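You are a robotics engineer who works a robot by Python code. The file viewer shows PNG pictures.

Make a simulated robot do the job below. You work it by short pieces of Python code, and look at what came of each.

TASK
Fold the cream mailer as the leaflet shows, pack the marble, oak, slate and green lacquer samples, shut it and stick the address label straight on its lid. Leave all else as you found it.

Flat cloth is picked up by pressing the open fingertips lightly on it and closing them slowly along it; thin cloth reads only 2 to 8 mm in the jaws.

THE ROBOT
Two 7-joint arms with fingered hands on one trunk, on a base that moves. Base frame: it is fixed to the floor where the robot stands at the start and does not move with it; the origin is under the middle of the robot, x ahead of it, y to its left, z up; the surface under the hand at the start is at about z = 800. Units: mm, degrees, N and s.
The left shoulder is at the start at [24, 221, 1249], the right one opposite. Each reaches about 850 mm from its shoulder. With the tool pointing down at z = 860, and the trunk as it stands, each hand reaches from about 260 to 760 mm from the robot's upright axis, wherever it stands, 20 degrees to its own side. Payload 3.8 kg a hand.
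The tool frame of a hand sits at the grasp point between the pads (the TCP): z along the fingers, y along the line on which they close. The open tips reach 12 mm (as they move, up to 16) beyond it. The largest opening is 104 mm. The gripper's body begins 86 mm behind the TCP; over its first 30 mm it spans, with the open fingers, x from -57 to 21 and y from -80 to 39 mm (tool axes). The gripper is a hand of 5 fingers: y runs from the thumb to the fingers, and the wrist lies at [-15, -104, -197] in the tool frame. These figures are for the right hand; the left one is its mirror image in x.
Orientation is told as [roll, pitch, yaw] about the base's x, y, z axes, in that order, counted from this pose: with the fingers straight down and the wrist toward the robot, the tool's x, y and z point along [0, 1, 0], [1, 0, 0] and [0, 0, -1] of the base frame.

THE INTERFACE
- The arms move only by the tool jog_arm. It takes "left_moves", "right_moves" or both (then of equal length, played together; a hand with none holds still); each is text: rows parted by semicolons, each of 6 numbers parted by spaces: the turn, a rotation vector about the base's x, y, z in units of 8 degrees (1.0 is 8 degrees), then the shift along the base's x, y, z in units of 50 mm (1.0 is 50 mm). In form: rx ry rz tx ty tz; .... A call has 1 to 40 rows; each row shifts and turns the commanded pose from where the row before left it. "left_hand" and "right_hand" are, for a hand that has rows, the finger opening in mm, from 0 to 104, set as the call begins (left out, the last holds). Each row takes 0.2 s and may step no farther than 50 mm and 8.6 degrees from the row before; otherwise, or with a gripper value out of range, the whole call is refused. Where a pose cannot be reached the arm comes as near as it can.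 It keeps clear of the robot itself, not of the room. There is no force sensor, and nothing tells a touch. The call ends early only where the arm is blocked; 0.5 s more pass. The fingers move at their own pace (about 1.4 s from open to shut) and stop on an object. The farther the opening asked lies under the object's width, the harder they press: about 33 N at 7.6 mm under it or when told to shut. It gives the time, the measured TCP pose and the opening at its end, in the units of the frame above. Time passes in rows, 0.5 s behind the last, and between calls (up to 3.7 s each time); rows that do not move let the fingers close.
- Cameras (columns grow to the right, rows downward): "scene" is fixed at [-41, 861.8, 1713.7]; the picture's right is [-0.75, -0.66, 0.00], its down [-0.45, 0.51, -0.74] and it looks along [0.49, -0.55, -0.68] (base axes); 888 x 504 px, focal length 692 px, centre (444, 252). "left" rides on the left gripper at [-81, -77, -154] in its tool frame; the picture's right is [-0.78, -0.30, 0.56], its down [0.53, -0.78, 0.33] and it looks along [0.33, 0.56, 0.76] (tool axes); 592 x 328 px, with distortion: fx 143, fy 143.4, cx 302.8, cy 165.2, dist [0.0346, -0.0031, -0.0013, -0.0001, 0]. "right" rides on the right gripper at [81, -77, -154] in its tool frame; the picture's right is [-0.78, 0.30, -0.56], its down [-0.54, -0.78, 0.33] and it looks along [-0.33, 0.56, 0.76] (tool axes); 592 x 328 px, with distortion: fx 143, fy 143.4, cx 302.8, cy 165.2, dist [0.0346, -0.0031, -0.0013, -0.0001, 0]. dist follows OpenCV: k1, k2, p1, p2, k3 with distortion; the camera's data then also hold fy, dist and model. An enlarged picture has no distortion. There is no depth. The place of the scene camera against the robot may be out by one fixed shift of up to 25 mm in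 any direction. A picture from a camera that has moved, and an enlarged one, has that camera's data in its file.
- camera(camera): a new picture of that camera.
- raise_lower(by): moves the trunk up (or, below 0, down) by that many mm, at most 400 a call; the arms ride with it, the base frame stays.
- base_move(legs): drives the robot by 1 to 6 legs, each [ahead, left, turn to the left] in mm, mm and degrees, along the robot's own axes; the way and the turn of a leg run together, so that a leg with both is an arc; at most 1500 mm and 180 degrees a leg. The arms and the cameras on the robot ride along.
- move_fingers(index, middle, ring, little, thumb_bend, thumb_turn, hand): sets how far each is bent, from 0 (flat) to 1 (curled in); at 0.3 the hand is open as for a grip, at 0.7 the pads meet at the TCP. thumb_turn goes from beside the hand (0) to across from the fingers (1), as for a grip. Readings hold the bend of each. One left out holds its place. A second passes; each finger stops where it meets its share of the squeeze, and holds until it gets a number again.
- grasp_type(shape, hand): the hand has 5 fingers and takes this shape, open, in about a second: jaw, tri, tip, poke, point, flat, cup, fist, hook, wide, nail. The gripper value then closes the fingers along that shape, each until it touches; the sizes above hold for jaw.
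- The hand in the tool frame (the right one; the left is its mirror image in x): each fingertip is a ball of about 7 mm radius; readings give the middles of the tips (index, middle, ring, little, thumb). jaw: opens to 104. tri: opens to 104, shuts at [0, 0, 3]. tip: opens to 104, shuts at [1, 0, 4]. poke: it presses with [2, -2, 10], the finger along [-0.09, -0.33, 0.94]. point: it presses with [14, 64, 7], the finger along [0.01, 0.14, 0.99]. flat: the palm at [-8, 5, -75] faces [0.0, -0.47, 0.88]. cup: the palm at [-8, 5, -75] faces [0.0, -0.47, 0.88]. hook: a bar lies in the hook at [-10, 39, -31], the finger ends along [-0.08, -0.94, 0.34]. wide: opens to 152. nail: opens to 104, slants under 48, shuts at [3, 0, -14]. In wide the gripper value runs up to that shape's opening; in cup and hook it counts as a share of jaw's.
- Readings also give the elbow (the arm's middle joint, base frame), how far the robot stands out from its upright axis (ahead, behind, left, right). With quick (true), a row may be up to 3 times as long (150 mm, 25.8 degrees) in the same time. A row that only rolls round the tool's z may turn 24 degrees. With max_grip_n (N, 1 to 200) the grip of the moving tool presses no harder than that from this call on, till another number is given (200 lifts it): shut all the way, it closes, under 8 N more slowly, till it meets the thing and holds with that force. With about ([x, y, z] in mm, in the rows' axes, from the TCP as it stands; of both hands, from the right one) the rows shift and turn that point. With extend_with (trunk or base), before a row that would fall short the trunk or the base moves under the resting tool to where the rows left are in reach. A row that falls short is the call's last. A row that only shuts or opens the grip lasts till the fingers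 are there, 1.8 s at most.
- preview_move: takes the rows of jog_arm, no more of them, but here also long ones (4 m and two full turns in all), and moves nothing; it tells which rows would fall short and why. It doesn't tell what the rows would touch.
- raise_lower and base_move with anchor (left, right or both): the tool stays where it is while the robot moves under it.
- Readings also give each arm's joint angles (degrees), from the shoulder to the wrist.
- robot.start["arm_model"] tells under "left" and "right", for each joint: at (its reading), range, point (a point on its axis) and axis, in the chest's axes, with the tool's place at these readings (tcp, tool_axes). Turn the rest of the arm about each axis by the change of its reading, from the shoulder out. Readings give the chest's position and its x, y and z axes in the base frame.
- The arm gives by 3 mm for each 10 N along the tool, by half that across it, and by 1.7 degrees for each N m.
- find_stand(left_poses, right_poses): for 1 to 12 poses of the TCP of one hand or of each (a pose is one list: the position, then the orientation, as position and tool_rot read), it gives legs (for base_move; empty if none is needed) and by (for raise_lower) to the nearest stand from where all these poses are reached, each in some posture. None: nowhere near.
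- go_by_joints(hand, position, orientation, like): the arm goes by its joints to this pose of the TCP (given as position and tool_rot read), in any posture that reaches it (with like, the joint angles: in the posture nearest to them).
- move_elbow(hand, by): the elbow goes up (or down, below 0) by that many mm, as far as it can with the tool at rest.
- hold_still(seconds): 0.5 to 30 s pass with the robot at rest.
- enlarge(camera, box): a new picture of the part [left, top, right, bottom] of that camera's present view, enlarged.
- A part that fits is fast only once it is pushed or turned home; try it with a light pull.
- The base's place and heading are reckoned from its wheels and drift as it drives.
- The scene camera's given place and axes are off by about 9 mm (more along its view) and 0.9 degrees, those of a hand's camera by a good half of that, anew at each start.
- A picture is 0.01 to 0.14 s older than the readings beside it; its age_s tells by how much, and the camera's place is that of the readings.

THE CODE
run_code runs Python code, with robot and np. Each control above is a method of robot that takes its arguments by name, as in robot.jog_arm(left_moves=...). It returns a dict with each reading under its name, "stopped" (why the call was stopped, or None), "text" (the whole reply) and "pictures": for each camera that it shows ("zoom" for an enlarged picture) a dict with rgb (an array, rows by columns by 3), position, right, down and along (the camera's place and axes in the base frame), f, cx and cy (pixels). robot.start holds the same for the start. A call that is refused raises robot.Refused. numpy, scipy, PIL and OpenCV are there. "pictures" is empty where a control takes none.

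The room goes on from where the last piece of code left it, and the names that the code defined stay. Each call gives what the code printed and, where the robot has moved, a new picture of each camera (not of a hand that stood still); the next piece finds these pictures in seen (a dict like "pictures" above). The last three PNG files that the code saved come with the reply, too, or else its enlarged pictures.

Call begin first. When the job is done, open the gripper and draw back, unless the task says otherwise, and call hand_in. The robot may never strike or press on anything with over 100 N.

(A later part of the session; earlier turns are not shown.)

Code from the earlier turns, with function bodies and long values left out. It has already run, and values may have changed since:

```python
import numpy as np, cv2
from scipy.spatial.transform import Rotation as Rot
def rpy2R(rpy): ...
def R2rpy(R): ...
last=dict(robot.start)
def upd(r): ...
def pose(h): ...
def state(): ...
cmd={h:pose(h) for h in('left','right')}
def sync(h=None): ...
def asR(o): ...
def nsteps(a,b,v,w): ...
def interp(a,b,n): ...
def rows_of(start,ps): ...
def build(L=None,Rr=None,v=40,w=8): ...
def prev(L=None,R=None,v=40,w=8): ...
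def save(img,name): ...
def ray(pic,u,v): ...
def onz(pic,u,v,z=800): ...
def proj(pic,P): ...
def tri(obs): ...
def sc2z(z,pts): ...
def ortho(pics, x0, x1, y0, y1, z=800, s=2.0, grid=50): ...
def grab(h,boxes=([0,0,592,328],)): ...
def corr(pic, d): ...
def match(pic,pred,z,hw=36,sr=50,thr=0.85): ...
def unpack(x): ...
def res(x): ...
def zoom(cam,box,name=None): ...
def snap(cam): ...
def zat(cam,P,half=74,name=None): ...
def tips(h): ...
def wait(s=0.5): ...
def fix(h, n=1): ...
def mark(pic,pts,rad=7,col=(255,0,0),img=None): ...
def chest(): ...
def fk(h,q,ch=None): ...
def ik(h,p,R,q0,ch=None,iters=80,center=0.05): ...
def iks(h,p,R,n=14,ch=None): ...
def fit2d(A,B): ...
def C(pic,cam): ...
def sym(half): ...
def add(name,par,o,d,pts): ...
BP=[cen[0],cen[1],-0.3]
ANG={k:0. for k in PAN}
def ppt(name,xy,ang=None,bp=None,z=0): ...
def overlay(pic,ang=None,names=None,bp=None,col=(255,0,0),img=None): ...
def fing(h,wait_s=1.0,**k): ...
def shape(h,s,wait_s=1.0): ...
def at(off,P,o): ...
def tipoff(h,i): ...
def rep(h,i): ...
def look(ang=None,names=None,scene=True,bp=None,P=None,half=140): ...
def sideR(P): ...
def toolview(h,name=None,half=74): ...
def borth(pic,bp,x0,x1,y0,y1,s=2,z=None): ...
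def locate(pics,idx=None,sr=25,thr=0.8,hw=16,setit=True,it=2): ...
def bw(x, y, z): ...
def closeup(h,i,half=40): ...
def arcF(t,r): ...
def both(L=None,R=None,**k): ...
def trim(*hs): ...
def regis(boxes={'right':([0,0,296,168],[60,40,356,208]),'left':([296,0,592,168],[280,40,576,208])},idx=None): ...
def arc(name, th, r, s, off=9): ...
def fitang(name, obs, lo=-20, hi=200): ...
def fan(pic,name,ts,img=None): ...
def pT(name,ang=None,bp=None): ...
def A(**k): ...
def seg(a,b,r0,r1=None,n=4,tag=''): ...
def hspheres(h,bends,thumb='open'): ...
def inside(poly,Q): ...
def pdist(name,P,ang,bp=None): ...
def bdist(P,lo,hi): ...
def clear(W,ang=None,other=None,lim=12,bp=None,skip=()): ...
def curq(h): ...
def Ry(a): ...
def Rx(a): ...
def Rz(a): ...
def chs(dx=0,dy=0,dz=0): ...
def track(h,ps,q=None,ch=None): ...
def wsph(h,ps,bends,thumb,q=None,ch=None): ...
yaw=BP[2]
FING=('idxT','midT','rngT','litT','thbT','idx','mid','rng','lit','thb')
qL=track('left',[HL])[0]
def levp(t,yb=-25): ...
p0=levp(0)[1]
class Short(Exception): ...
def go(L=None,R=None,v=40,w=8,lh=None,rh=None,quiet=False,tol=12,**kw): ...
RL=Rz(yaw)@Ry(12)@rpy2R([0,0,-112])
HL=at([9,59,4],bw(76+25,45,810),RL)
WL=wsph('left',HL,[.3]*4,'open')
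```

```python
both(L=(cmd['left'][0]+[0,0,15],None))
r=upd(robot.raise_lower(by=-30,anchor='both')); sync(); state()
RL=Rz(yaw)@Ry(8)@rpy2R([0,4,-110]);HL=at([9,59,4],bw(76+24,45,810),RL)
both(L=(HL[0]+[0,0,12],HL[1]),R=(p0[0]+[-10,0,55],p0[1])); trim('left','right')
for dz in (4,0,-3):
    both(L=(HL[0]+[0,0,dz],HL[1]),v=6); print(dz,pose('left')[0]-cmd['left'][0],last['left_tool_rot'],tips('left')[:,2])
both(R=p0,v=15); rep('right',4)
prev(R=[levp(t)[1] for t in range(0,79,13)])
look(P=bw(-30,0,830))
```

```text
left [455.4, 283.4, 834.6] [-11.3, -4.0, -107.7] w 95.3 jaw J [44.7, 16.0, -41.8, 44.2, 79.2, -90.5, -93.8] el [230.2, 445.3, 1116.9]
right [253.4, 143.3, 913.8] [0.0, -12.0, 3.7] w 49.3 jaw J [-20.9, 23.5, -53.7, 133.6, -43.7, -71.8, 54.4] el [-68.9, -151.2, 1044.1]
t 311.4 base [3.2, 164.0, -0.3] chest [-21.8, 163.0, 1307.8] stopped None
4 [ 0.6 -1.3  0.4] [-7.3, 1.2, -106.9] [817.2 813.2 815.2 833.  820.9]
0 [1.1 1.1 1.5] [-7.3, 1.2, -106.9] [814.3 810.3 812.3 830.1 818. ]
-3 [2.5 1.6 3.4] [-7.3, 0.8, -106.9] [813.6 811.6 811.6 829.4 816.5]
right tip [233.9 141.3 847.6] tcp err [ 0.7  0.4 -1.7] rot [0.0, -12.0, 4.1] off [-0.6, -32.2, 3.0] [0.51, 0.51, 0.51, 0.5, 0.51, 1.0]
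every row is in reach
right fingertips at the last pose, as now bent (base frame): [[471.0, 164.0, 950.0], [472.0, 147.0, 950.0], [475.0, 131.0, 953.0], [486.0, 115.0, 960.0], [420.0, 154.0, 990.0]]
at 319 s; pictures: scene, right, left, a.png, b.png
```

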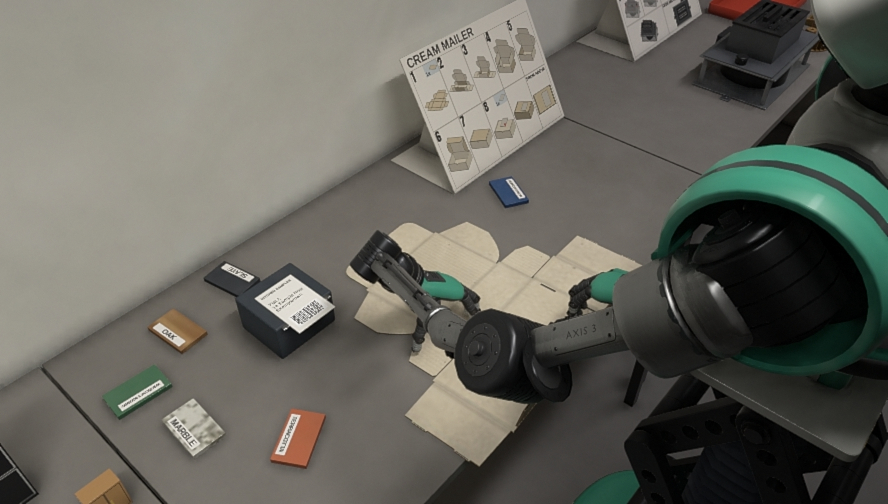

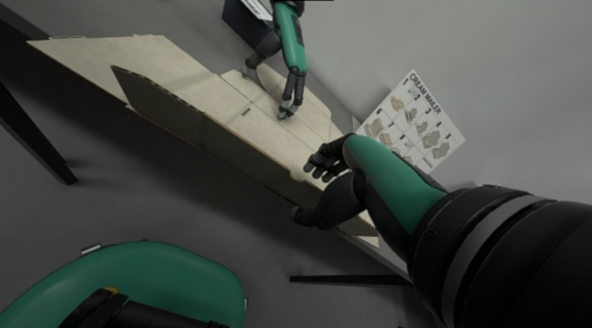

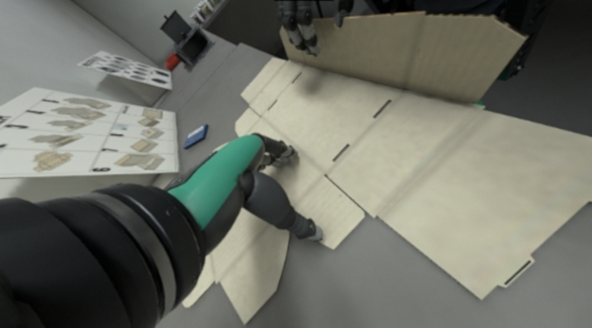

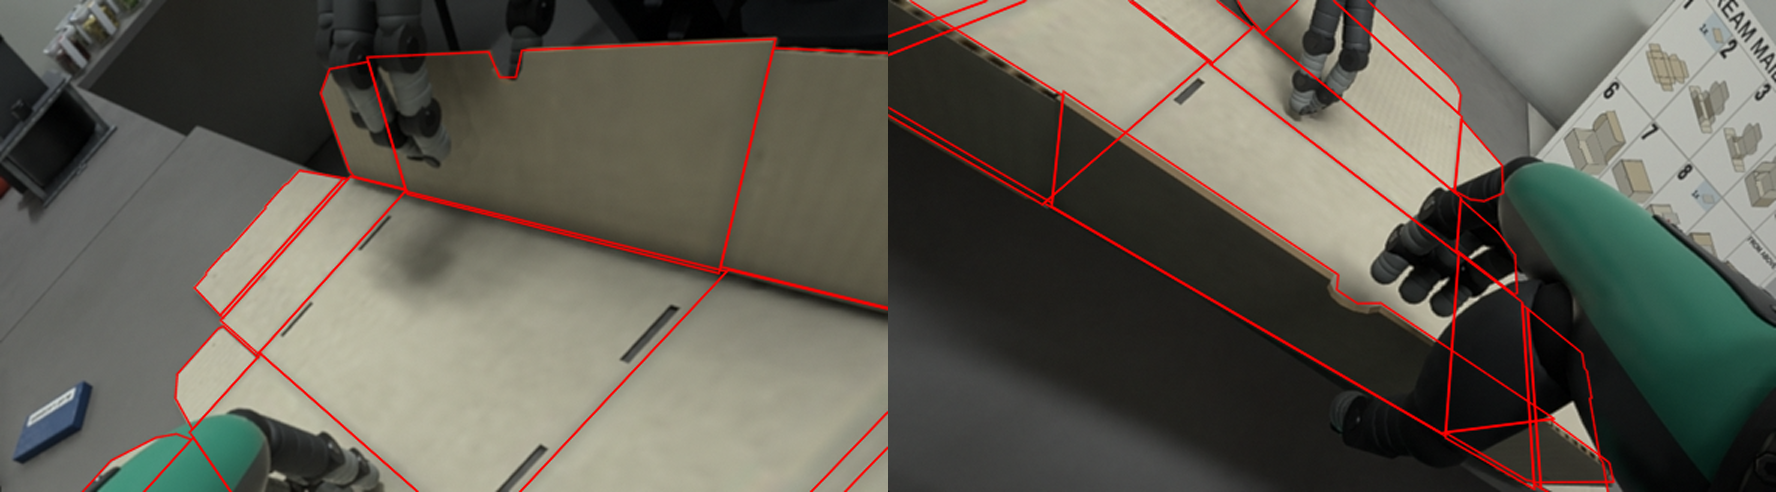

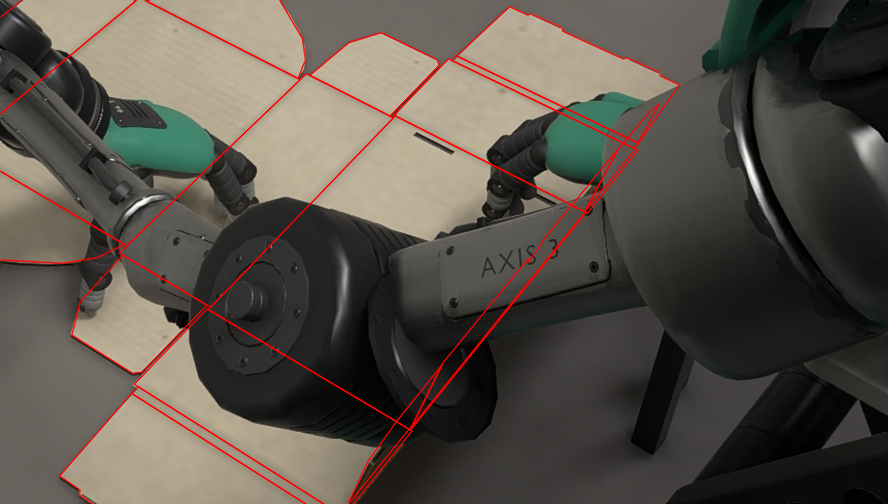

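```python
both(L=(HL[0]+[0,0,-5],HL[1]),v=6); print(pose('left')[0]-cmd['left'][0],last['left_tool_rot'],tips('left')[:,2],last['left_bend'])
both(R=[(None,None)]*5,rh=0,max_grip_n=20); print(last['right_grip_width'],last['right_fingertips'])
both(R=[levp(t)[1] for t in range(5,36,5)],v=10); rep('right',4); print(pose('left')[0]-cmd['left'][0],last['left_tool_rot'],tips('left')[:,2])
look(A(tilt=35,B=35),P=bw(30,0,850),half=200)
```

```text
[1.7 0.5 5.4] [-7.2, 0.3, -106.8] [814.1 812.1 812.2 830.  816. ] [0.3, 0.3, 0.3, 0.3, 0.35, 0.97]
0.0 [[9.4, 3.3, 4.1], [-11.6, 3.5, 2.9], [-27.7, 2.8, 0.7], [-43.3, 2.1, -12.4], [0.8, -8.8, 3.2]]
right tip [315.3 147.7 943. ] tcp err [-1.4 -0.2  3.1] rot [0.3, 10.2, 4.5] off [0.8, -8.8, 3.2] [0.7, 0.71, 0.71, 0.71, 0.69, 1.0]
[3.1 0.3 5.2] [-7.0, 0.0, -106.7] [814.2 810.8 812.4 830.3 815.5]
at 330 s; pictures: scene, right, a.png, b.png
```

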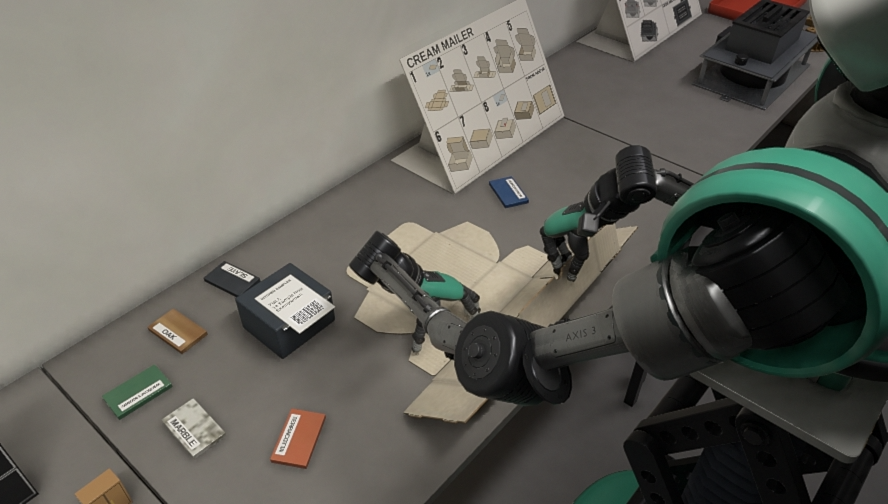

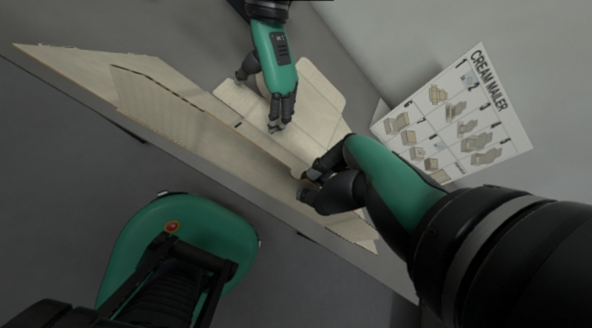

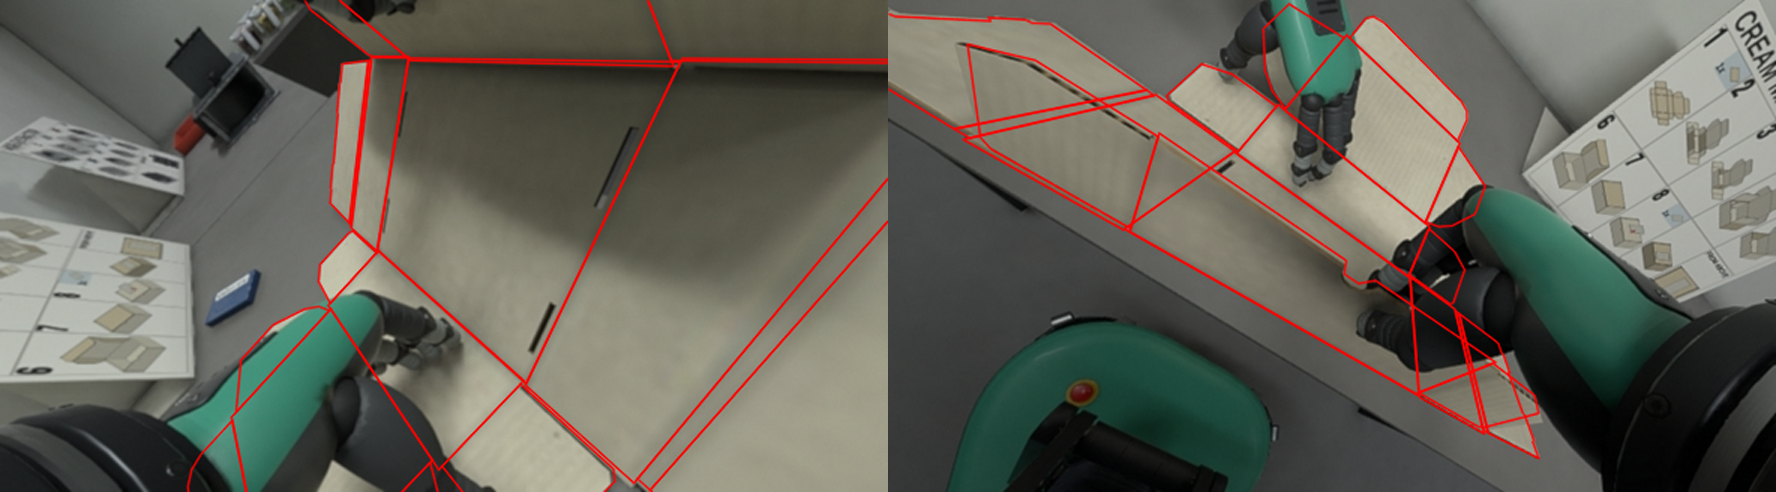

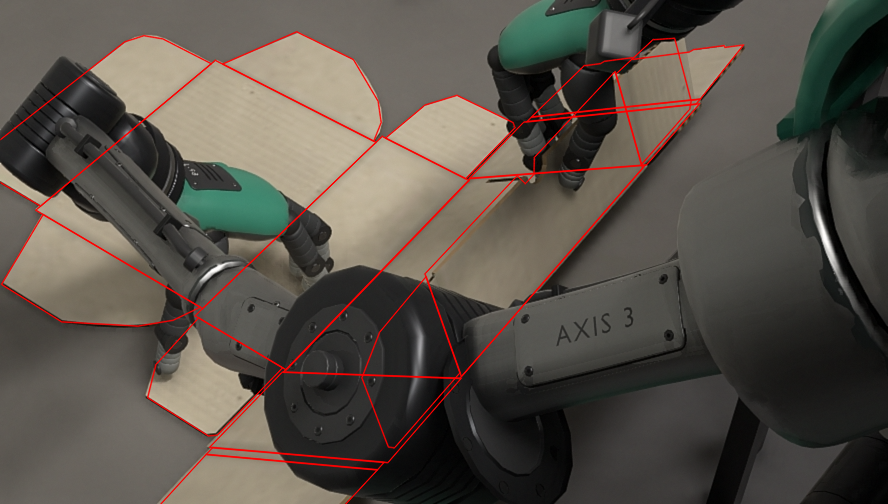

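```python
both(R=[levp(t)[1] for t in range(41,67,5)],v=10); rep('right',4); print(pose('left')[0]-cmd['left'][0],last['left_tool_rot'],tips('left')[:,2])
look(A(tilt=66,B=66),P=bw(70,50,900),half=200)
WL=wsph('left',pose('left'),[.3]*4,'open',curq('left'))
for t in (66,72,78,84,90): print(t,clear(WL,A(tilt=t,B=t),skip=FING,lim=20),'|',clear(wsph('right',levp(t)[1],[.7]*4,'shut'),A(tilt=t,B=t),WL,skip=FING))
```

```text
right tip [401.3 154.7 979.1] tcp err [-0.2  0.4  3.4] rot [0.3, 30.7, 4.2] off [1.6, -10.3, 3.1] [0.71, 0.71, 0.71, 0.7, 0.69, 1.0]
[ 2.  -0.7  5.1] [-7.0, 0.3, -106.5] [813.8 810.4 812.  829.9 815.7]
66 EFL:cam 3 | 
72 EFL:cam -7 | 
78 EFL:cam -4 | 
84 F:wrist 11, SL:cam 12, PL:cam 13, IL:cam 13, EFL:wrist 1 | 
90 base:palm 19, F:wrist -2, SL:cam 5, PL:cam 6, IL:cam 6, EFL:wrist -17 |
at 336 s; pictures: scene, right, a.png, b.png
```

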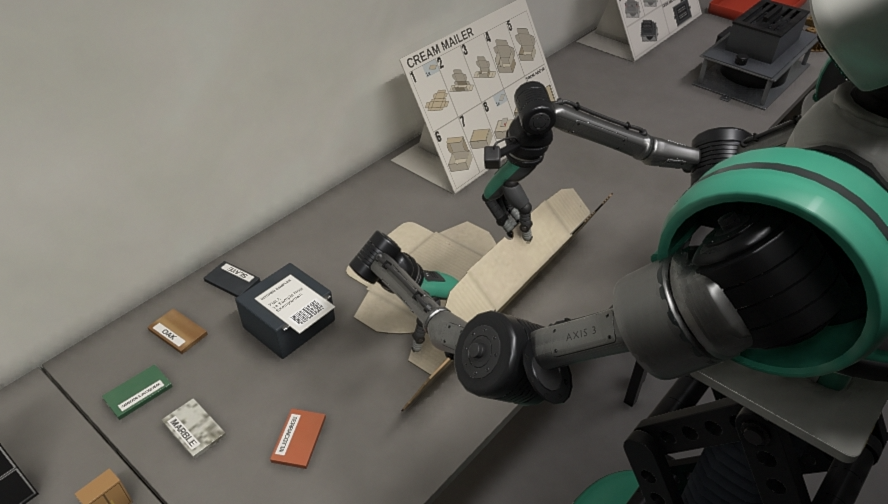

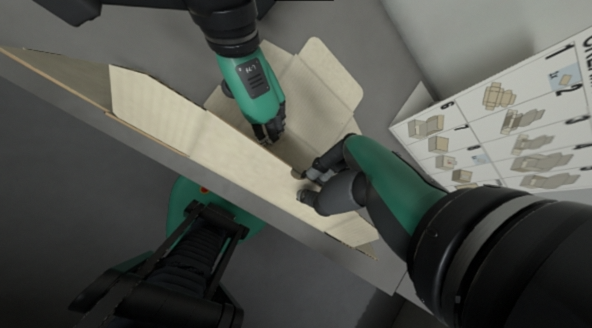

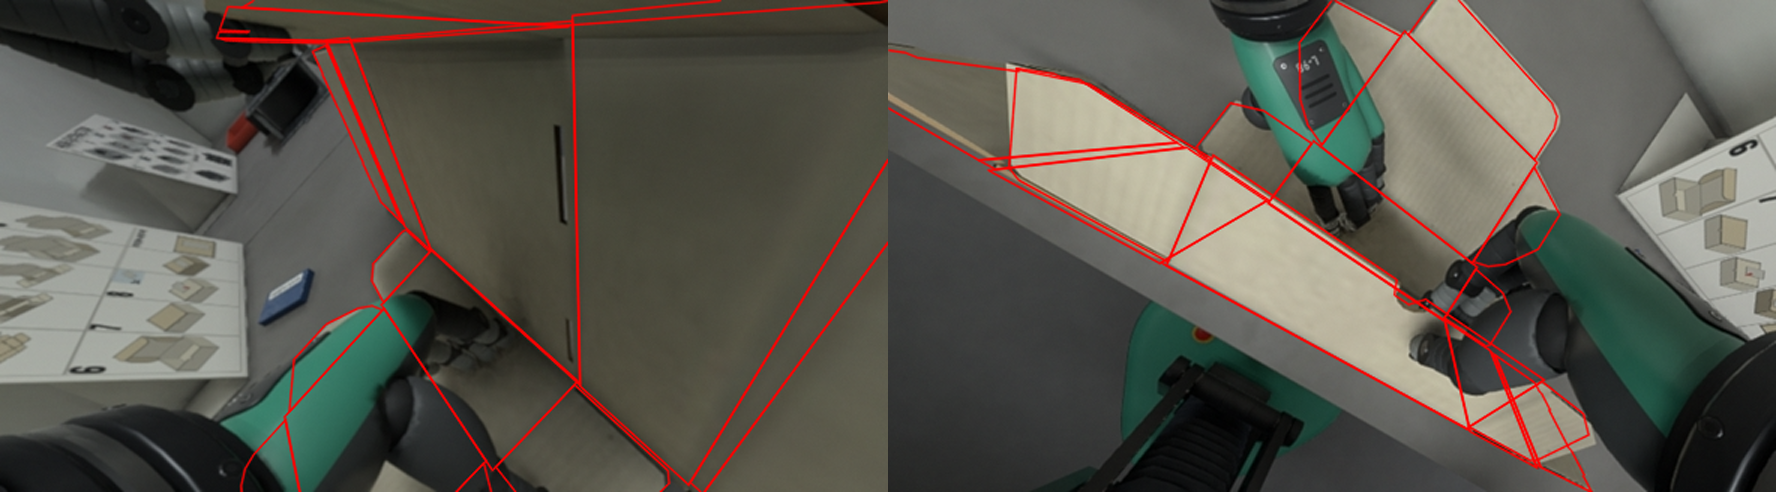

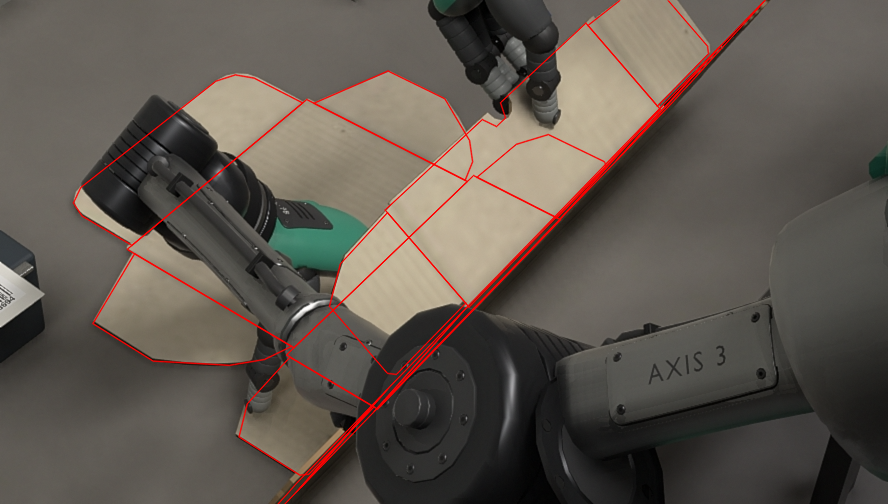

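```python
both(R=[levp(t)[1] for t in (71,76,80)],v=8); rep('right',4); print(pose('left')[0]-cmd['left'][0],last['left_tool_rot'],tips('left')[:,2])
look(A(tilt=80,B=80),P=bw(70,50,900),half=200)
wait(2)
both(R=[levp(t)[1] for t in (70,60,50,40)],v=12); rep('right',4)
```

```text
right tip [441.4 154.8 982.1] tcp err [-1.9  0.3  5.8] rot [1.2, 38.7, 4.9] off [-1.0, -11.4, 2.7] [0.71, 0.71, 0.71, 0.7, 0.68, 1.0]
[ 2.5 -0.3  5.3] [-7.1, 0.3, -106.4] [814.  810.6 812.1 830.  815.9]
right tip [326.8 149.3 948.6] tcp err [-2.2  0.9  0.1] rot [0.1, 13.8, 4.4] off [0.5, -8.9, 3.4] [0.71, 0.71, 0.71, 0.71, 0.68, 1.0]
at 348 s; pictures: scene, right, a.png, b.png
```

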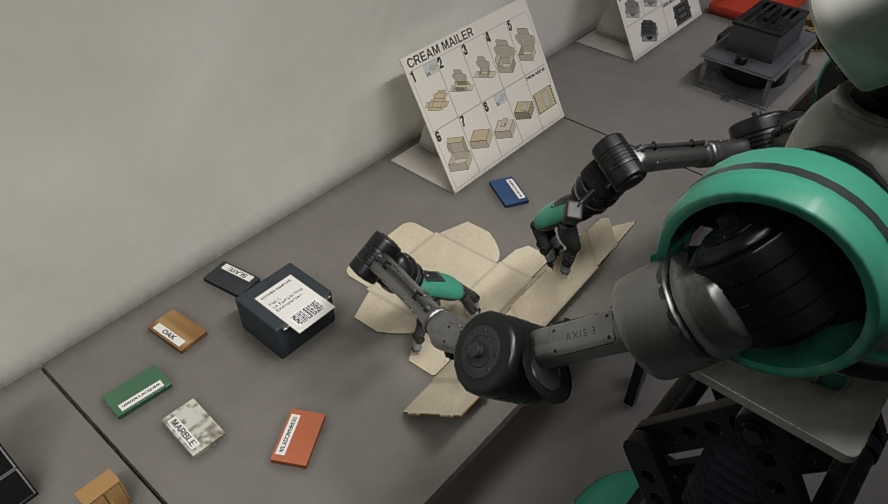

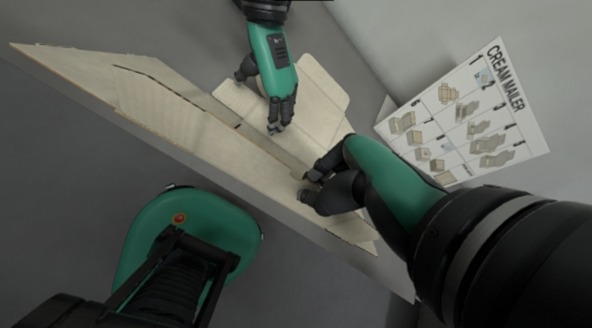

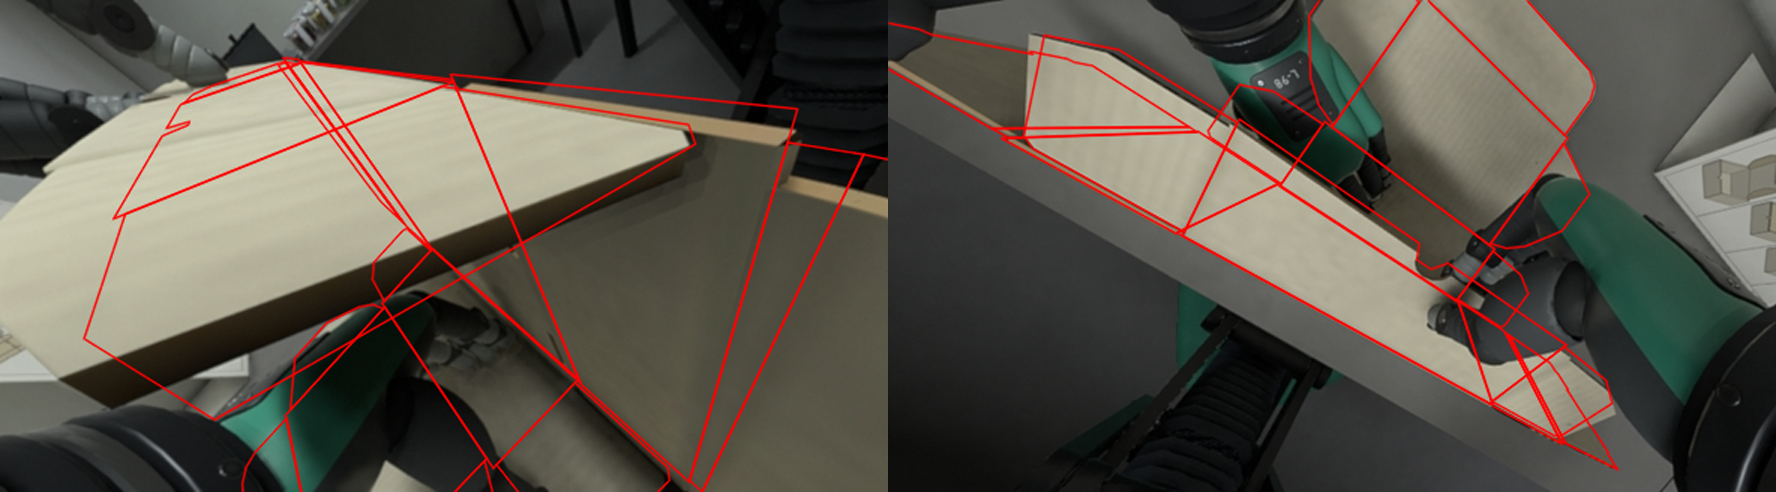

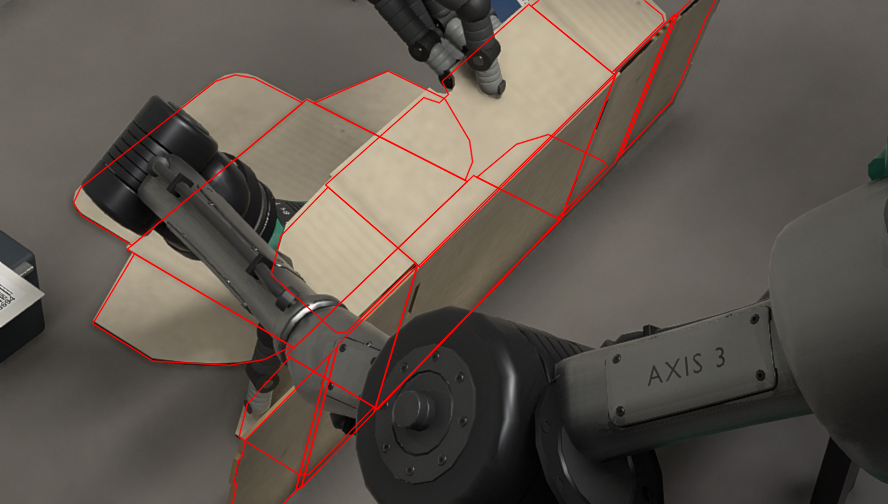

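```python
p,R=cmd['left']
both(L=[(p+[0,0,20],R),(p+[0,60,110],R),([450,520,1010],[0,0,-70])],v=30)
both(R=[levp(t)[1] for t in (32,24,16,10)],v=12)
bp_old=list(BP); BP[:]=[343,172,0.]; yaw=0.
both(R=[levp(t)[1] for t in (10,5,1)],v=6); rep('right',4)
both(R=[(None,None)]*4,rh=50); 
both(R=(cmd['right'][0]+[-8,0,60],None),v=15)
both(R=([330,-20,980],[0,0,30]))
ANG['B']=35
locate([zoom('scene',[330,190,690,470]),zoom('left',[280,0,576,168]),zoom('right',[30,0,326,168])],idx=[0,1,2,3,5,6,7,8],sr=20)
look(P=bw(90,0,850),half=160)
```

```text
right tip [250.2 147.1 856.8] tcp err [-0.8  0.  -1.1] rot [0.2, -11.5, -0.1] off [0.1, -7.5, 2.4] [0.69, 0.71, 0.71, 0.72, 0.7, 1.0]
Traceback (most recent call last):
  File "code51", line 9, in <module>
    both(R=([330,-20,980],[0,0,30]))
    ~~~~^^^^^^^^^^^^^^^^^^^^^^^^^^^^
  File "code32", line 2, in both
    def both(L=None,R=None,**k): return go(L=L,R=R,quiet=True,**k)
                                        ~~^^^^^^^^^^^^^^^^^^^^^^^^
  File "code45", line 14, in go
    if not pv.startswith('every row') and 'extend_with' not in kw: raise Short('preview: '+pv[:500])
                                                                   ^^^^^^^^^^^^^^^^^^^^^^^^^^^^^^^^^
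Short: preview: right hand would fall short: row 2, 3, 4, 5 (row 2: joint 4 at its end (1 is at the shoulder); short by 7.0 mm and 1.0 degrees; another posture of the arm reaches the last pose; with extend_with the robot looks for a place from which the rows are in reach)
right fingertips at the last pose, as now bent (base frame): [[355.0, 1.0, 976.0], [364.0, -13.0, 977.0], [372.0, -27.0, 981.0], [382.0, -40.0, 993.0], [302.0, -36.0, 977.0]]
at 361 s; pictures: scene, right, left
```

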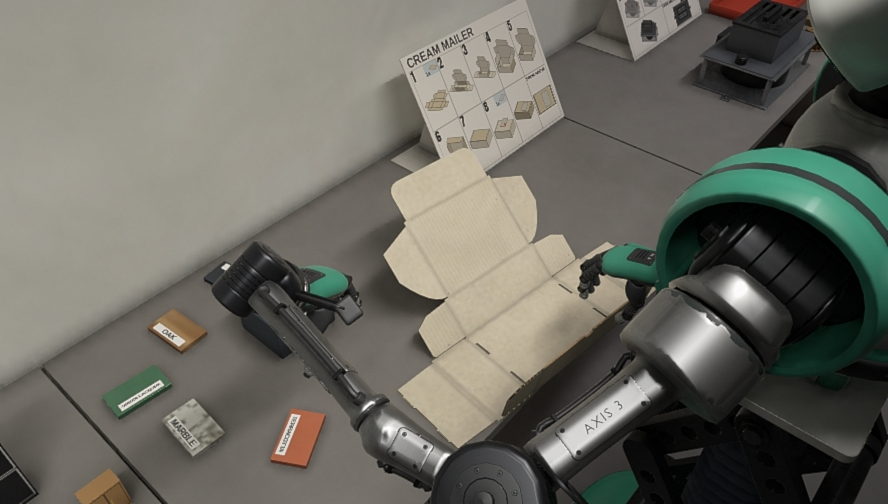

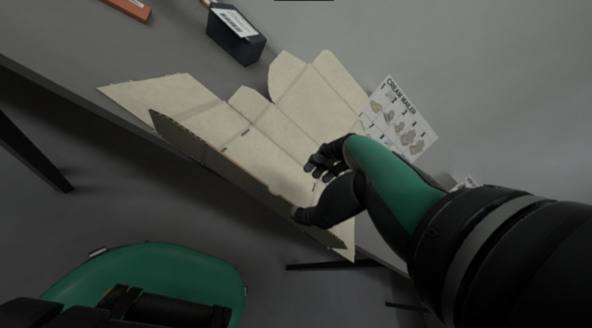

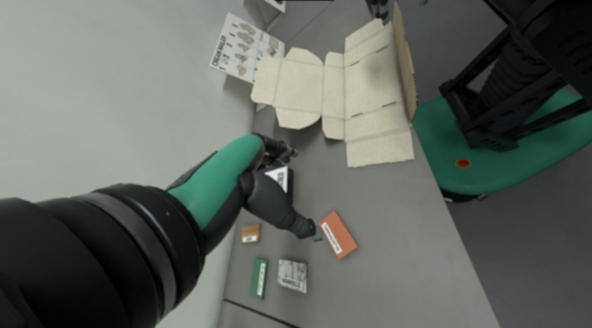

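```python
both(R=[([330,100,925],[0,-5,10]),([400,-60,960],[0,0,40])])
ANG['B']=40
locate([zoom('scene',[330,190,690,470]),zoom('left',[280,0,576,168]),zoom('right',[30,0,326,168])],idx=[0,1,2,3,5,6,7,8],sr=20)
look(P=bw(90,0,850),half=160)
```

```text
blank [343.  162.7  -6.4] n [0 2 5 6 7 0 1 2 3 6 7 8 0 1 2] err 1.5
at 368 s; pictures: scene, right, a.png, b.png
```

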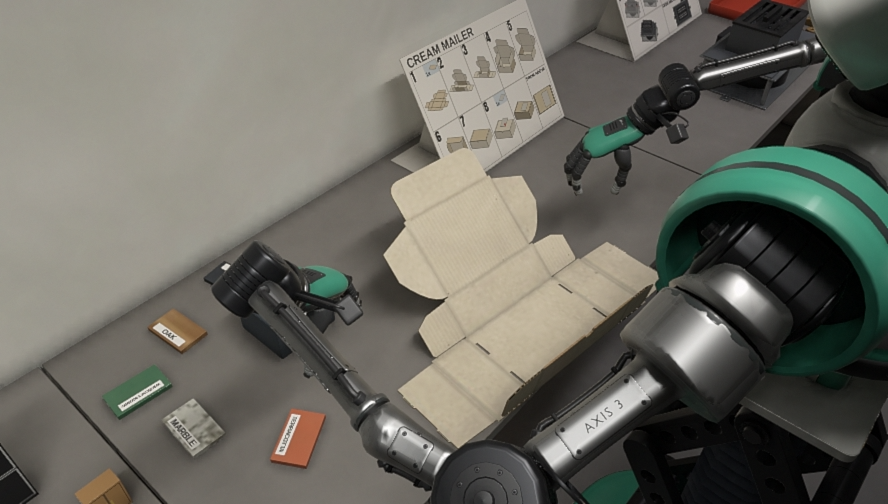

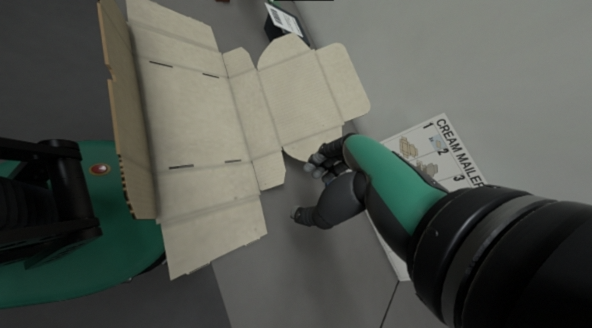

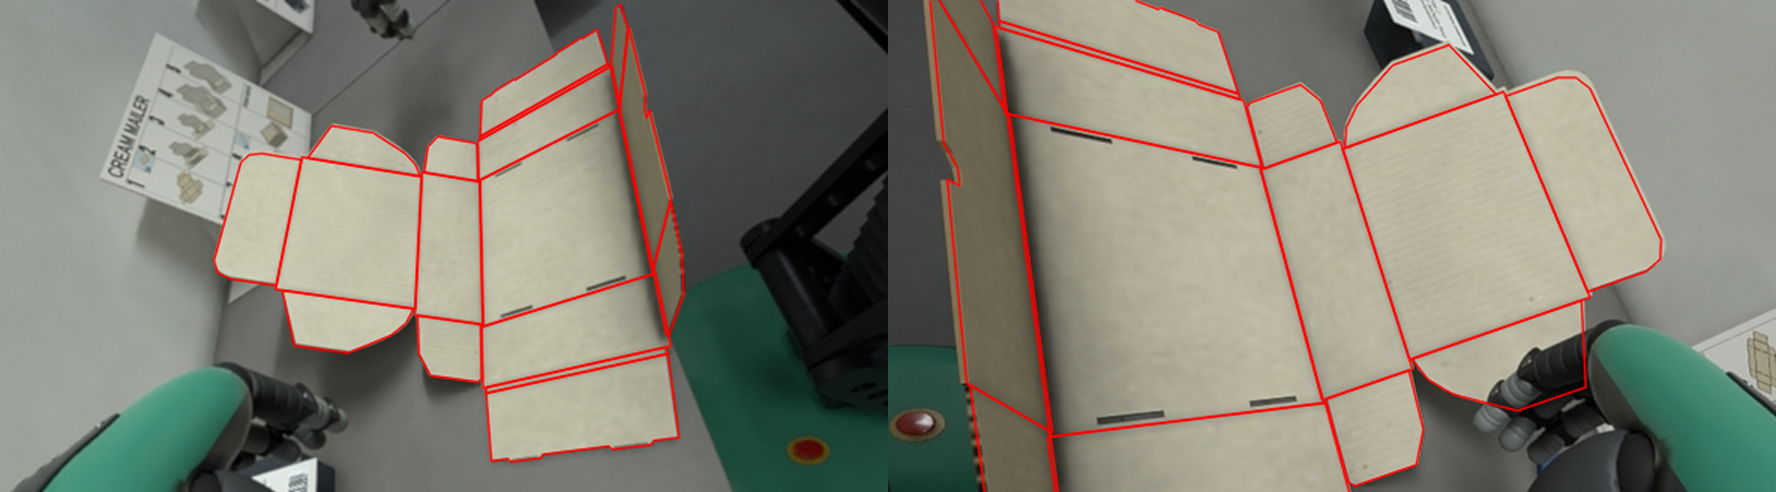

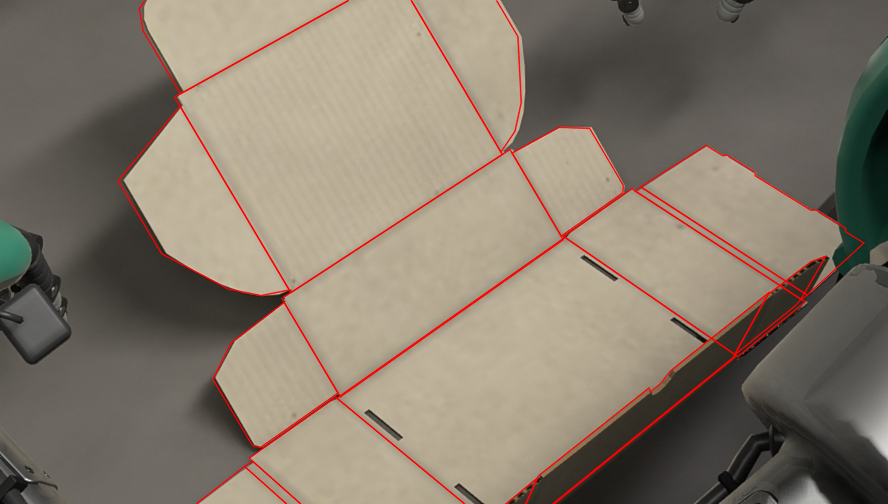

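```python
ANG['B']=41; yaw=BP[2]
def pushB(t,r,yb=-70,turn=35,slope=8,rollf=0.7):
    a=A(B=t); 
    P=ppt('B',[76+r,yb],a,z=-9.5)[0]
    Rh=np.array([[0,0,1.],[1,0,0],[0,1,0]]).T   # x up, y ahead, z left
    R=Rz(yaw)@Ry(-(t-90)*rollf)@Rx(-slope)@Rz(turn)@Rh
    return a,at([-11,66,1],P,R)
for dz in (-120,-200):
  ch=chs(0,0,dz);print('dz',dz)
  pl=[pushB(t,r) for t,r in ((30,150),(41,145),(60,120),(80,95),(100,85),(120,80),(135,80))]
  for (a,ps),(q,e,m) in zip(pl,track('right',[x[1] for x in pl],ch=ch)):
    print(a['B'],ps[0],q,round(e),round(m),clear(wsph('right',ps,[.25]*4,'flat',q,ch),a,skip=('idxT','midT','rngT')))
a=zoom('left',[400,0,592,110]);b=zoom('right',[0,130,192,240]);save(np.vstack([a['rgb'],b['rgb']]),'a.png')
print(last['stands out'])
```

```text
dz -120
30 [511.1  36.3 917.3] [ 40.1  31.5 -38.1  52.4 130.9 -80.6  30.9] 0 33 lid:idx -4, T:thbT 9, DR:thb -8
41 [486.   39.1 934.1] [ 29.8  31.1 -23.3  66.5 120.  -80.3  32.3] 0 35 lid:idx -3, DR:thb -8
60 [429.6  45.5 935.8] [ 15.1  32.1 -13.   85.1 114.8 -77.   25.8] 0 38 B:litT 11, lid:idx -1, DR:thb -9
80 [380.4  51.  916.6] [  2.9  30.6  -6.4  95.8 111.2 -75.1  12.8] 0 40 B:litT -2, lid:idx 0, EBR:lit 0, DR:thenar -12
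100 [345.4  55.  896.6] [ -5.8  28.2  -2.  102.  108.9 -73.9  -2.2] 0 41 B:litT -4, lid:rng 0, EBR:lit -3, DR:thenar -8
120 [318.6  58.  871.4] [-12.6  25.4   0.6 104.9 107.7 -73.4 -19.3] 0 39 B:litT -7, lid:mid 2, EBR:lit -5, DR:thenar -2
135 [302.5  59.8 850.3] [-16.6  23.2   1.9 105.4 107.4 -73.3 -33.1] 0 39 B:lit -8, lid:rng 2, EBR:lit -7, DR:thenar 0
dz -200
30 [511.1  36.3 917.3] [ 41.2  38.7 -37.4  67.2 133.3 -76.3  42.4] 0 31 lid:idx -4, T:thbT 9, DR:thb -8
41 [486.   39.1 934.1] [ 31.6  36.  -22.   78.1 122.  -77.8  43.9] 0 37 lid:idx -3, DR:thb -8
60 [429.6  45.5 935.8] [ 17.6  36.  -10.8  95.  116.2 -75.5  37.7] 0 39 B:litT 11, lid:idx -1, DR:thb -9
80 [380.4  51.  916.6] [  5.   34.1  -3.2 106.1 112.2 -74.   25.4] 0 38 B:litT -2, lid:idx 0, EBR:lit 0, DR:thenar -12
100 [345.4  55.  896.6] [ -4.4  31.4   1.7 113.  109.5 -73.1  11. ] 0 31 B:litT -4, lid:rng 0, EBR:lit -3, DR:thenar -8
120 [318.6  58.  871.4] [-12.2  28.1   4.8 116.9 107.8 -72.5  -5.8] 0 27 B:litT -7, lid:mid 2, EBR:lit -5, DR:thenar -2
135 [302.5  59.8 850.3] [-17.1  25.6   6.2 118.3 107.2 -72.4 -19.5] 0 26 B:lit -8, lid:rng 2, EBR:lit -7, DR:thenar 0
[517.0, 321.0, 532.0, 572.0]
at 370 s; pictures: a.png
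```

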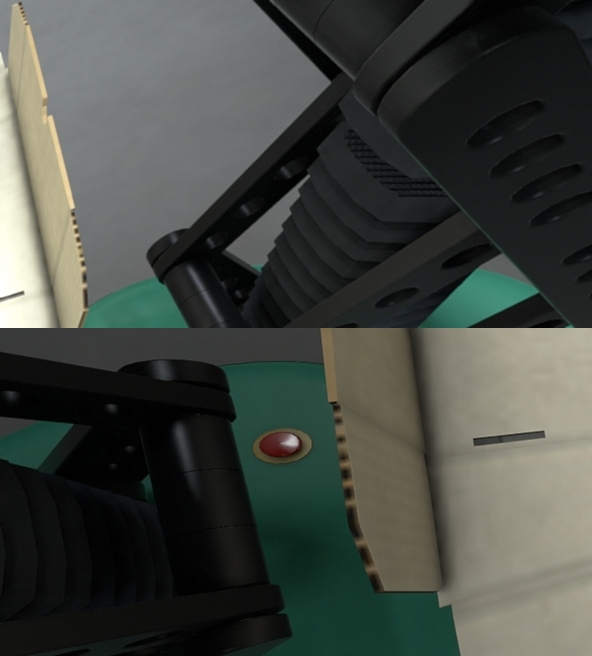

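```python
o1,d1=ray(a,380,15) if False else ray(zoom('left',[400,0,592,110]),380,15);o2,d2=ray(b,200,172)
s=np.linalg.solve(np.array([d1[[0,2]],-d2[[0,2]]]).T,(o2-o1)[[0,2]]);print('pivot',o1+s[0]*d1,o2+s[1]*d2)
def pushB(t,r,yb=-60,turn=50,slope=8):
    a=A(B=t); roll=(t-90)*(0.8 if t<90 else 0.95)
    P=ppt('B',[76+r,yb],a,z=-9.5)[0]
    Rh=np.array([[0,0,1.],[1,0,0],[0,1,0]]).T
    R=Rz(yaw)@Ry(-roll)@Rx(-slope)@Rz(turn)@Rh
    return a,at([-11,66,1],P,R)
ch=chs(0,0,-100)
def holdS(xb=35,yb=140,pit=6,yw=-90,b=0.15): return at([11,80,-6],bw(xb,yb,810),[0,pit,yw+yaw])
HL=holdS(pit=22);qL=track('left',[HL],ch=ch)[0];WL=wsph('left',HL,[.15]*4,'open',qL[0],ch);print(qL)
pl=[pushB(t,r) for t,r in ((30,175),(41,165),(60,125),(80,95),(100,85),(120,80),(135,78))]
for (a,ps),(q,e,m) in zip(pl,track('right',[x[1] for x in pl],ch=ch)):
    print(a['B'],ps[0],q,round(e),round(m),clear(wsph('right',ps,[.25]*4,'flat',q,ch),a,WL,skip=('idxT','midT','rngT')))
for t in (100,110,120,133):
    print(t,clear(WL,A(B=t,lid=5),lim=15))
```

```text
pivot [ 270.4  463.4 1067.4] [ 270.4  -33.7 1067.4]
(array([ 35.1,  51.8, -47.6, 107.5,  70.8, -84.4, -54.2]), np.float64(2.6259748768083335e-13), np.float64(30.64262957599631))
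30 [546.6  29.8 925. ] [  60.7   11.8  -52.3    2.3  141.9 -108.5   20. ] 51 0 lid:idx 0
41 [514.7  33.4 943.9] [  61.1   11.8  -34.9    2.3  122.7 -109.    11.5] 15 0 lid:idx 1, DR:thenar 10
60 [445.1  41.3 939.2] [ 170.   -23.   -58.5    2.    97.  -115.  -172. ] 1077 0 lid:idx 2, DR:thenar 7
80 [392.4  47.3 917.5] [ 170.   -23.   -50.2    2.   104.3  -92.1 -172. ] 1155 0 B:litT 5, lid:idx 3, EBR:lit 12, DR:lit 11
100 [356.1  51.4 897.9] [ 170.   -23.   -68.     2.    85.4 -106.9 -172. ] 1203 0 B:rng 3, lid:mid 4, EBR:lit 11
120 [328.9  54.4 871.3] [ 170.   -23.   -44.8    2.   107.4 -115.  -172. ] 1225 0 B:litT 3, lid:mid 4, EBR:lit 10
135 [314.8  56.  847.9] [ 170.   -23.   -64.4    2.    86.9  -87.5 -172. ] 1353 0 B:litT 3, lid:mid 4, EBR:lit 10
100 SL:midT 3, EBL:lit -8, DL:palm 2, table:midT 5
110 SL:midT 3, EBL:rng -8, DL:palm -2, table:midT 5
120 SL:midT 3, EBL:rng -8, DL:palm -5, table:midT 5
133 SL:midT 3, EBL:rng -6, DL:idx 6, table:midT 5
at 372 s; pictures: 546_zoom.png
```

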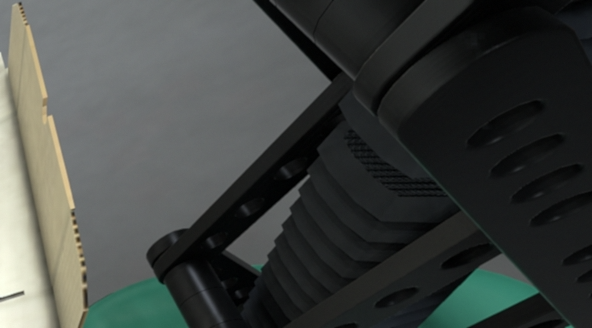

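```python
sc=C(seen['scene'],'scene') if 'scene' in seen else snap('scene')
for uv in ((650,440),(680,385),(645,455)):
    o,d=ray(sc,*uv)
    print(uv,[o+d*(y-o[1])/d[1] for y in (230,260,290)])
print(o1,d1,o2,d2)
def pushB(t,r,yb=-62,slope=8):
    a=A(B=t); roll=(t-90)*(0.8 if t<90 else 0.95); turn=np.interp(t,[40,85],[38,50])
    P=ppt('B',[76+r,yb],a,z=-9.5)[0]
    Rh=np.array([[0,0,1.],[1,0,0],[0,1,0]]).T
    R=Rz(yaw)@Ry(-roll)@Rx(-slope)@Rz(turn)@Rh
    return a,at([-11,66,1],P,R)
ch=chs(0,0,-130)
HL=at([11,59,4],bw(-22,146,810),[0,0,-90+yaw]);qL=track('left',[HL],ch=ch)[0];WL=wsph('left',HL,[.3]*4,'open',qL[0],ch);print(qL)
rB=lambda t:np.interp(t,[30,41,60,80,100,120,135],[155,150,122,95,85,80,78])
pl=[pushB(t,rB(t)) for t in (31,41,60,80,100,120,135)]
for (a,ps),(q,e,m) in zip(pl,track('right',[x[1] for x in pl],ch=ch)):
    print(a['B'],ps[0],q,round(e),round(m),clear(wsph('right',ps,[.25]*4,'flat',q,ch),a,WL,skip=('idxT','midT','rngT')))
for t in (100,110,120,133):
    print(t,clear(WL,A(B=t,lid=5),lim=15,skip=('idxT','midT','rngT','thbT')))
```

```text
(650, 440) [array([ 96.5, 230. , 797.4]), array([ 89.8, 260. , 839.8]), array([ 83. , 290. , 882.2])]
(680, 385) [array([ 84.9, 230. , 943.7]), array([ 78.7, 260. , 979.3]), array([  72.5,  290. , 1014.9])]
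(645, 455) [array([ 95.7, 230. , 756.5]), array([ 89. , 260. , 800.8]), array([ 82.2, 290. , 845.1])]
[ 346.2  573.  1164.8] [-0.5 -0.7 -0.6] [ 284.   -49.  1110.5] [-0.3  0.3 -0.9]
(array([  8.7,  59.3, -23.1, 114.4,  90.7, -75.3, -67.9]), np.float64(1.6995032641068808e-13), np.float64(29.587538948077636))
31 [520.5  40.5 923.1] [ 43.8  28.1 -37.8  46.1 131.  -85.7  35.4] 0 29 lid:idx -2, T:thb 10, DR:thenar -6
41 [496.1  43.  939.1] [ 34.3  28.2 -23.8  60.7 120.6 -85.   36.4] 0 30 lid:idx -1, DR:thenar -9
60 [438.5  45.2 938.3] [ 23.9  29.1 -16.6  74.2 118.  -86.7  26. ] 0 28 lid:idx 1, DR:thenar -5
80 [391.1  46.4 917.6] [ 17.8  30.6 -15.3  81.  116.9 -88.3  10.8] 0 27 B:litT 4, lid:idx 3, EBR:lit 10, DR:thenar 8
100 [355.9  49.4 897.9] [ 10.2  33.3 -13.2  90.9 114.2 -84.4  -4.1] 0 31 B:rng 3, lid:mid 4, EBR:lit 10
120 [328.6  52.5 871.3] [  1.1  34.8  -9.8  99.9 110.3 -78.9 -21.3] 0 36 B:litT 3, lid:mid 4, EBR:lit 9
135 [314.6  54.  847.9] [ -5.6  34.5  -7.2 104.6 107.3 -75.  -35.6] 0 39 B:litT 3, lid:mid 4, EBR:lit 9
100 SL:mid 6, IL:thb 11, table:mid 8
110 SL:mid 6, IL:thb 11, table:mid 8
120 SL:mid 6, IL:thb 11, DL:palm 9, table:mid 8
133 SL:mid 6, IL:thb 11, EBL:lit 13, DL:mid -3, table:mid 8
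at 372 s; pictures: none, as the robot has not moved
```

```python
def check(h,wps,bends,thumb,ang=None,other=None,skip=(),lim=10,v=30,w=10):
    P=build(wps if h=='left' else None,wps if h=='right' else None,v,w)[h];prevs=None
    for i,(ps,(q,e,m)) in enumerate(zip(P,track(h,P))):
        s=clear(wsph(h,ps,bends,thumb,q),ang,other,lim=lim,skip=skip)
        if e>2 or m<3: s+=' IK e=%.0f m=%.0f %s'%(e,m,q)
        if s and s!=prevs: print('  ',i,'/',len(P),ps[0],s)
        prevs=s
r=upd(robot.raise_lower(by=-130,anchor='both')); sync(); state()
shape('right','flat',0.5); fing('right',index=.25,middle=.25,ring=.25,little=.25)
ps=pushB(31,155)[1]
wR=[([470,-110,980],pushB(60,120)[1][1]),(ps[0]+[-5,-130,10],ps[1]),(ps[0]+[0,-60,0],ps[1]),ps]
check('right',wR,[.25]*4,'flat')
wL=[(HL[0]+[0,30,110],HL[1]),(HL[0]+[0,0,12],HL[1])]
check('left',wL,[.3]*4,'open')
prev(L=wL);prev(R=wR)
```

```text
left [454.6, 520.2, 1014.4] [0.1, -0.4, -70.1] w 95.5 jaw J [34.4, 65.9, -4.7, 97.5, 101.8, -94.6, -51.4] el [128.6, 650.5, 1077.5]
right [398.9, -58.4, 958.7] [-0.1, -0.2, 40.1] w 49.5 jaw J [65.5, 89.5, -61.5, 135.3, 83.8, -51.3, 6.9] el [74.6, -350.4, 1165.1]
t 376.5 base [3.2, 164.0, -0.3] chest [8.5, 162.9, 1172.1] stopped None
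right [0.26, 0.25, 0.25, 0.29, 0.32, 0.11] [[6.7, 64.2, 0.6], [-11.1, 67.2, 2.8], [-28.6, 66.5, -2.5], [-48.4, 56.8, -18.0], [40.2, 57.5, -47.2]]
every row is in reach
left fingertips at the last pose, as now bent (base frame): [[319.0, 313.0, 822.0], [336.0, 311.0, 820.0], [352.0, 309.0, 824.0], [368.0, 309.0, 843.0], [339.0, 429.0, 824.0]]
every row is in reach
right fingertips at the last pose, as now bent (base frame): [[560.0, 78.0, 888.0], [548.0, 80.0, 874.0], [537.0, 75.0, 861.0], [524.0, 54.0, 847.0], [600.0, 36.0, 896.0]]
at 383 s; pictures: scene, right
```

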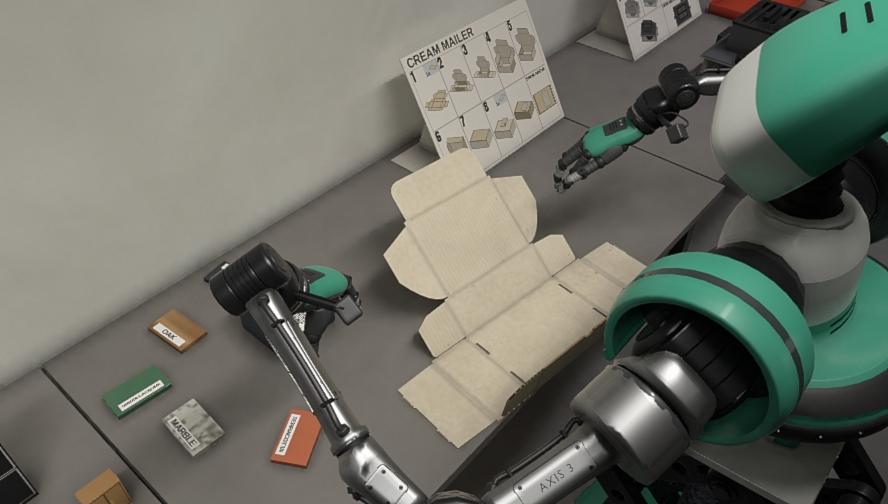

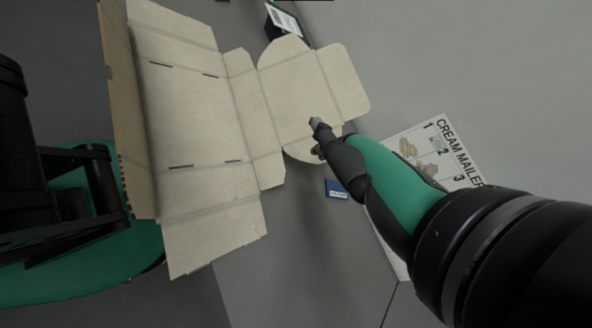

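```python
both(L=wL,lh=104); trim('left')
for dz in (4,0,-4):
    both(L=(HL[0]+[0,0,dz],HL[1]),v=6); print(dz,pose('left')[0]-cmd['left'][0],last['left_tool_rot'],tips('left')[:,2])
both(R=wR[:2],v=30); trim('right'); both(R=wR[2:],v=15); rep('right',1)
both(R=[pushB(t,rB(t))[1] for t in (36,41,48,55,62,70)],v=10); rep('right',1)
look(A(B=68,lid=3),P=bw(90,0,880),half=170)
```

```text
4 [1.5 1.5 1.5] [-0.1, 0.1, -96.3] [816.2 814.9 818.5 838.4 818.5]
0 [0.5 1.9 1.3] [-0.1, 0.2, -96.3] [811.9 810.6 814.1 834.1 814.4]
-4 [0.4 1.8 3.5] [0.1, -0.3, -96.4] [810.6 810.6 813.  833.  812.1]
right tip [547.5  82.1 876.1] tcp err [-0.3  2.6  1.8] rot [119.4, 39.4, 45.8] off [-11.1, 67.2, 2.8] [0.26, 0.25, 0.25, 0.26, 0.33, 0.15]
right tip [457.4  92.2 903.2] tcp err [-0.2  3.   2.4] rot [96.3, 16.8, 41.3] off [-10.5, 67.9, 1.8] [0.27, 0.25, 0.25, 0.26, 0.33, 0.15]
at 403 s; pictures: scene, right, left, a.png, b.png
```

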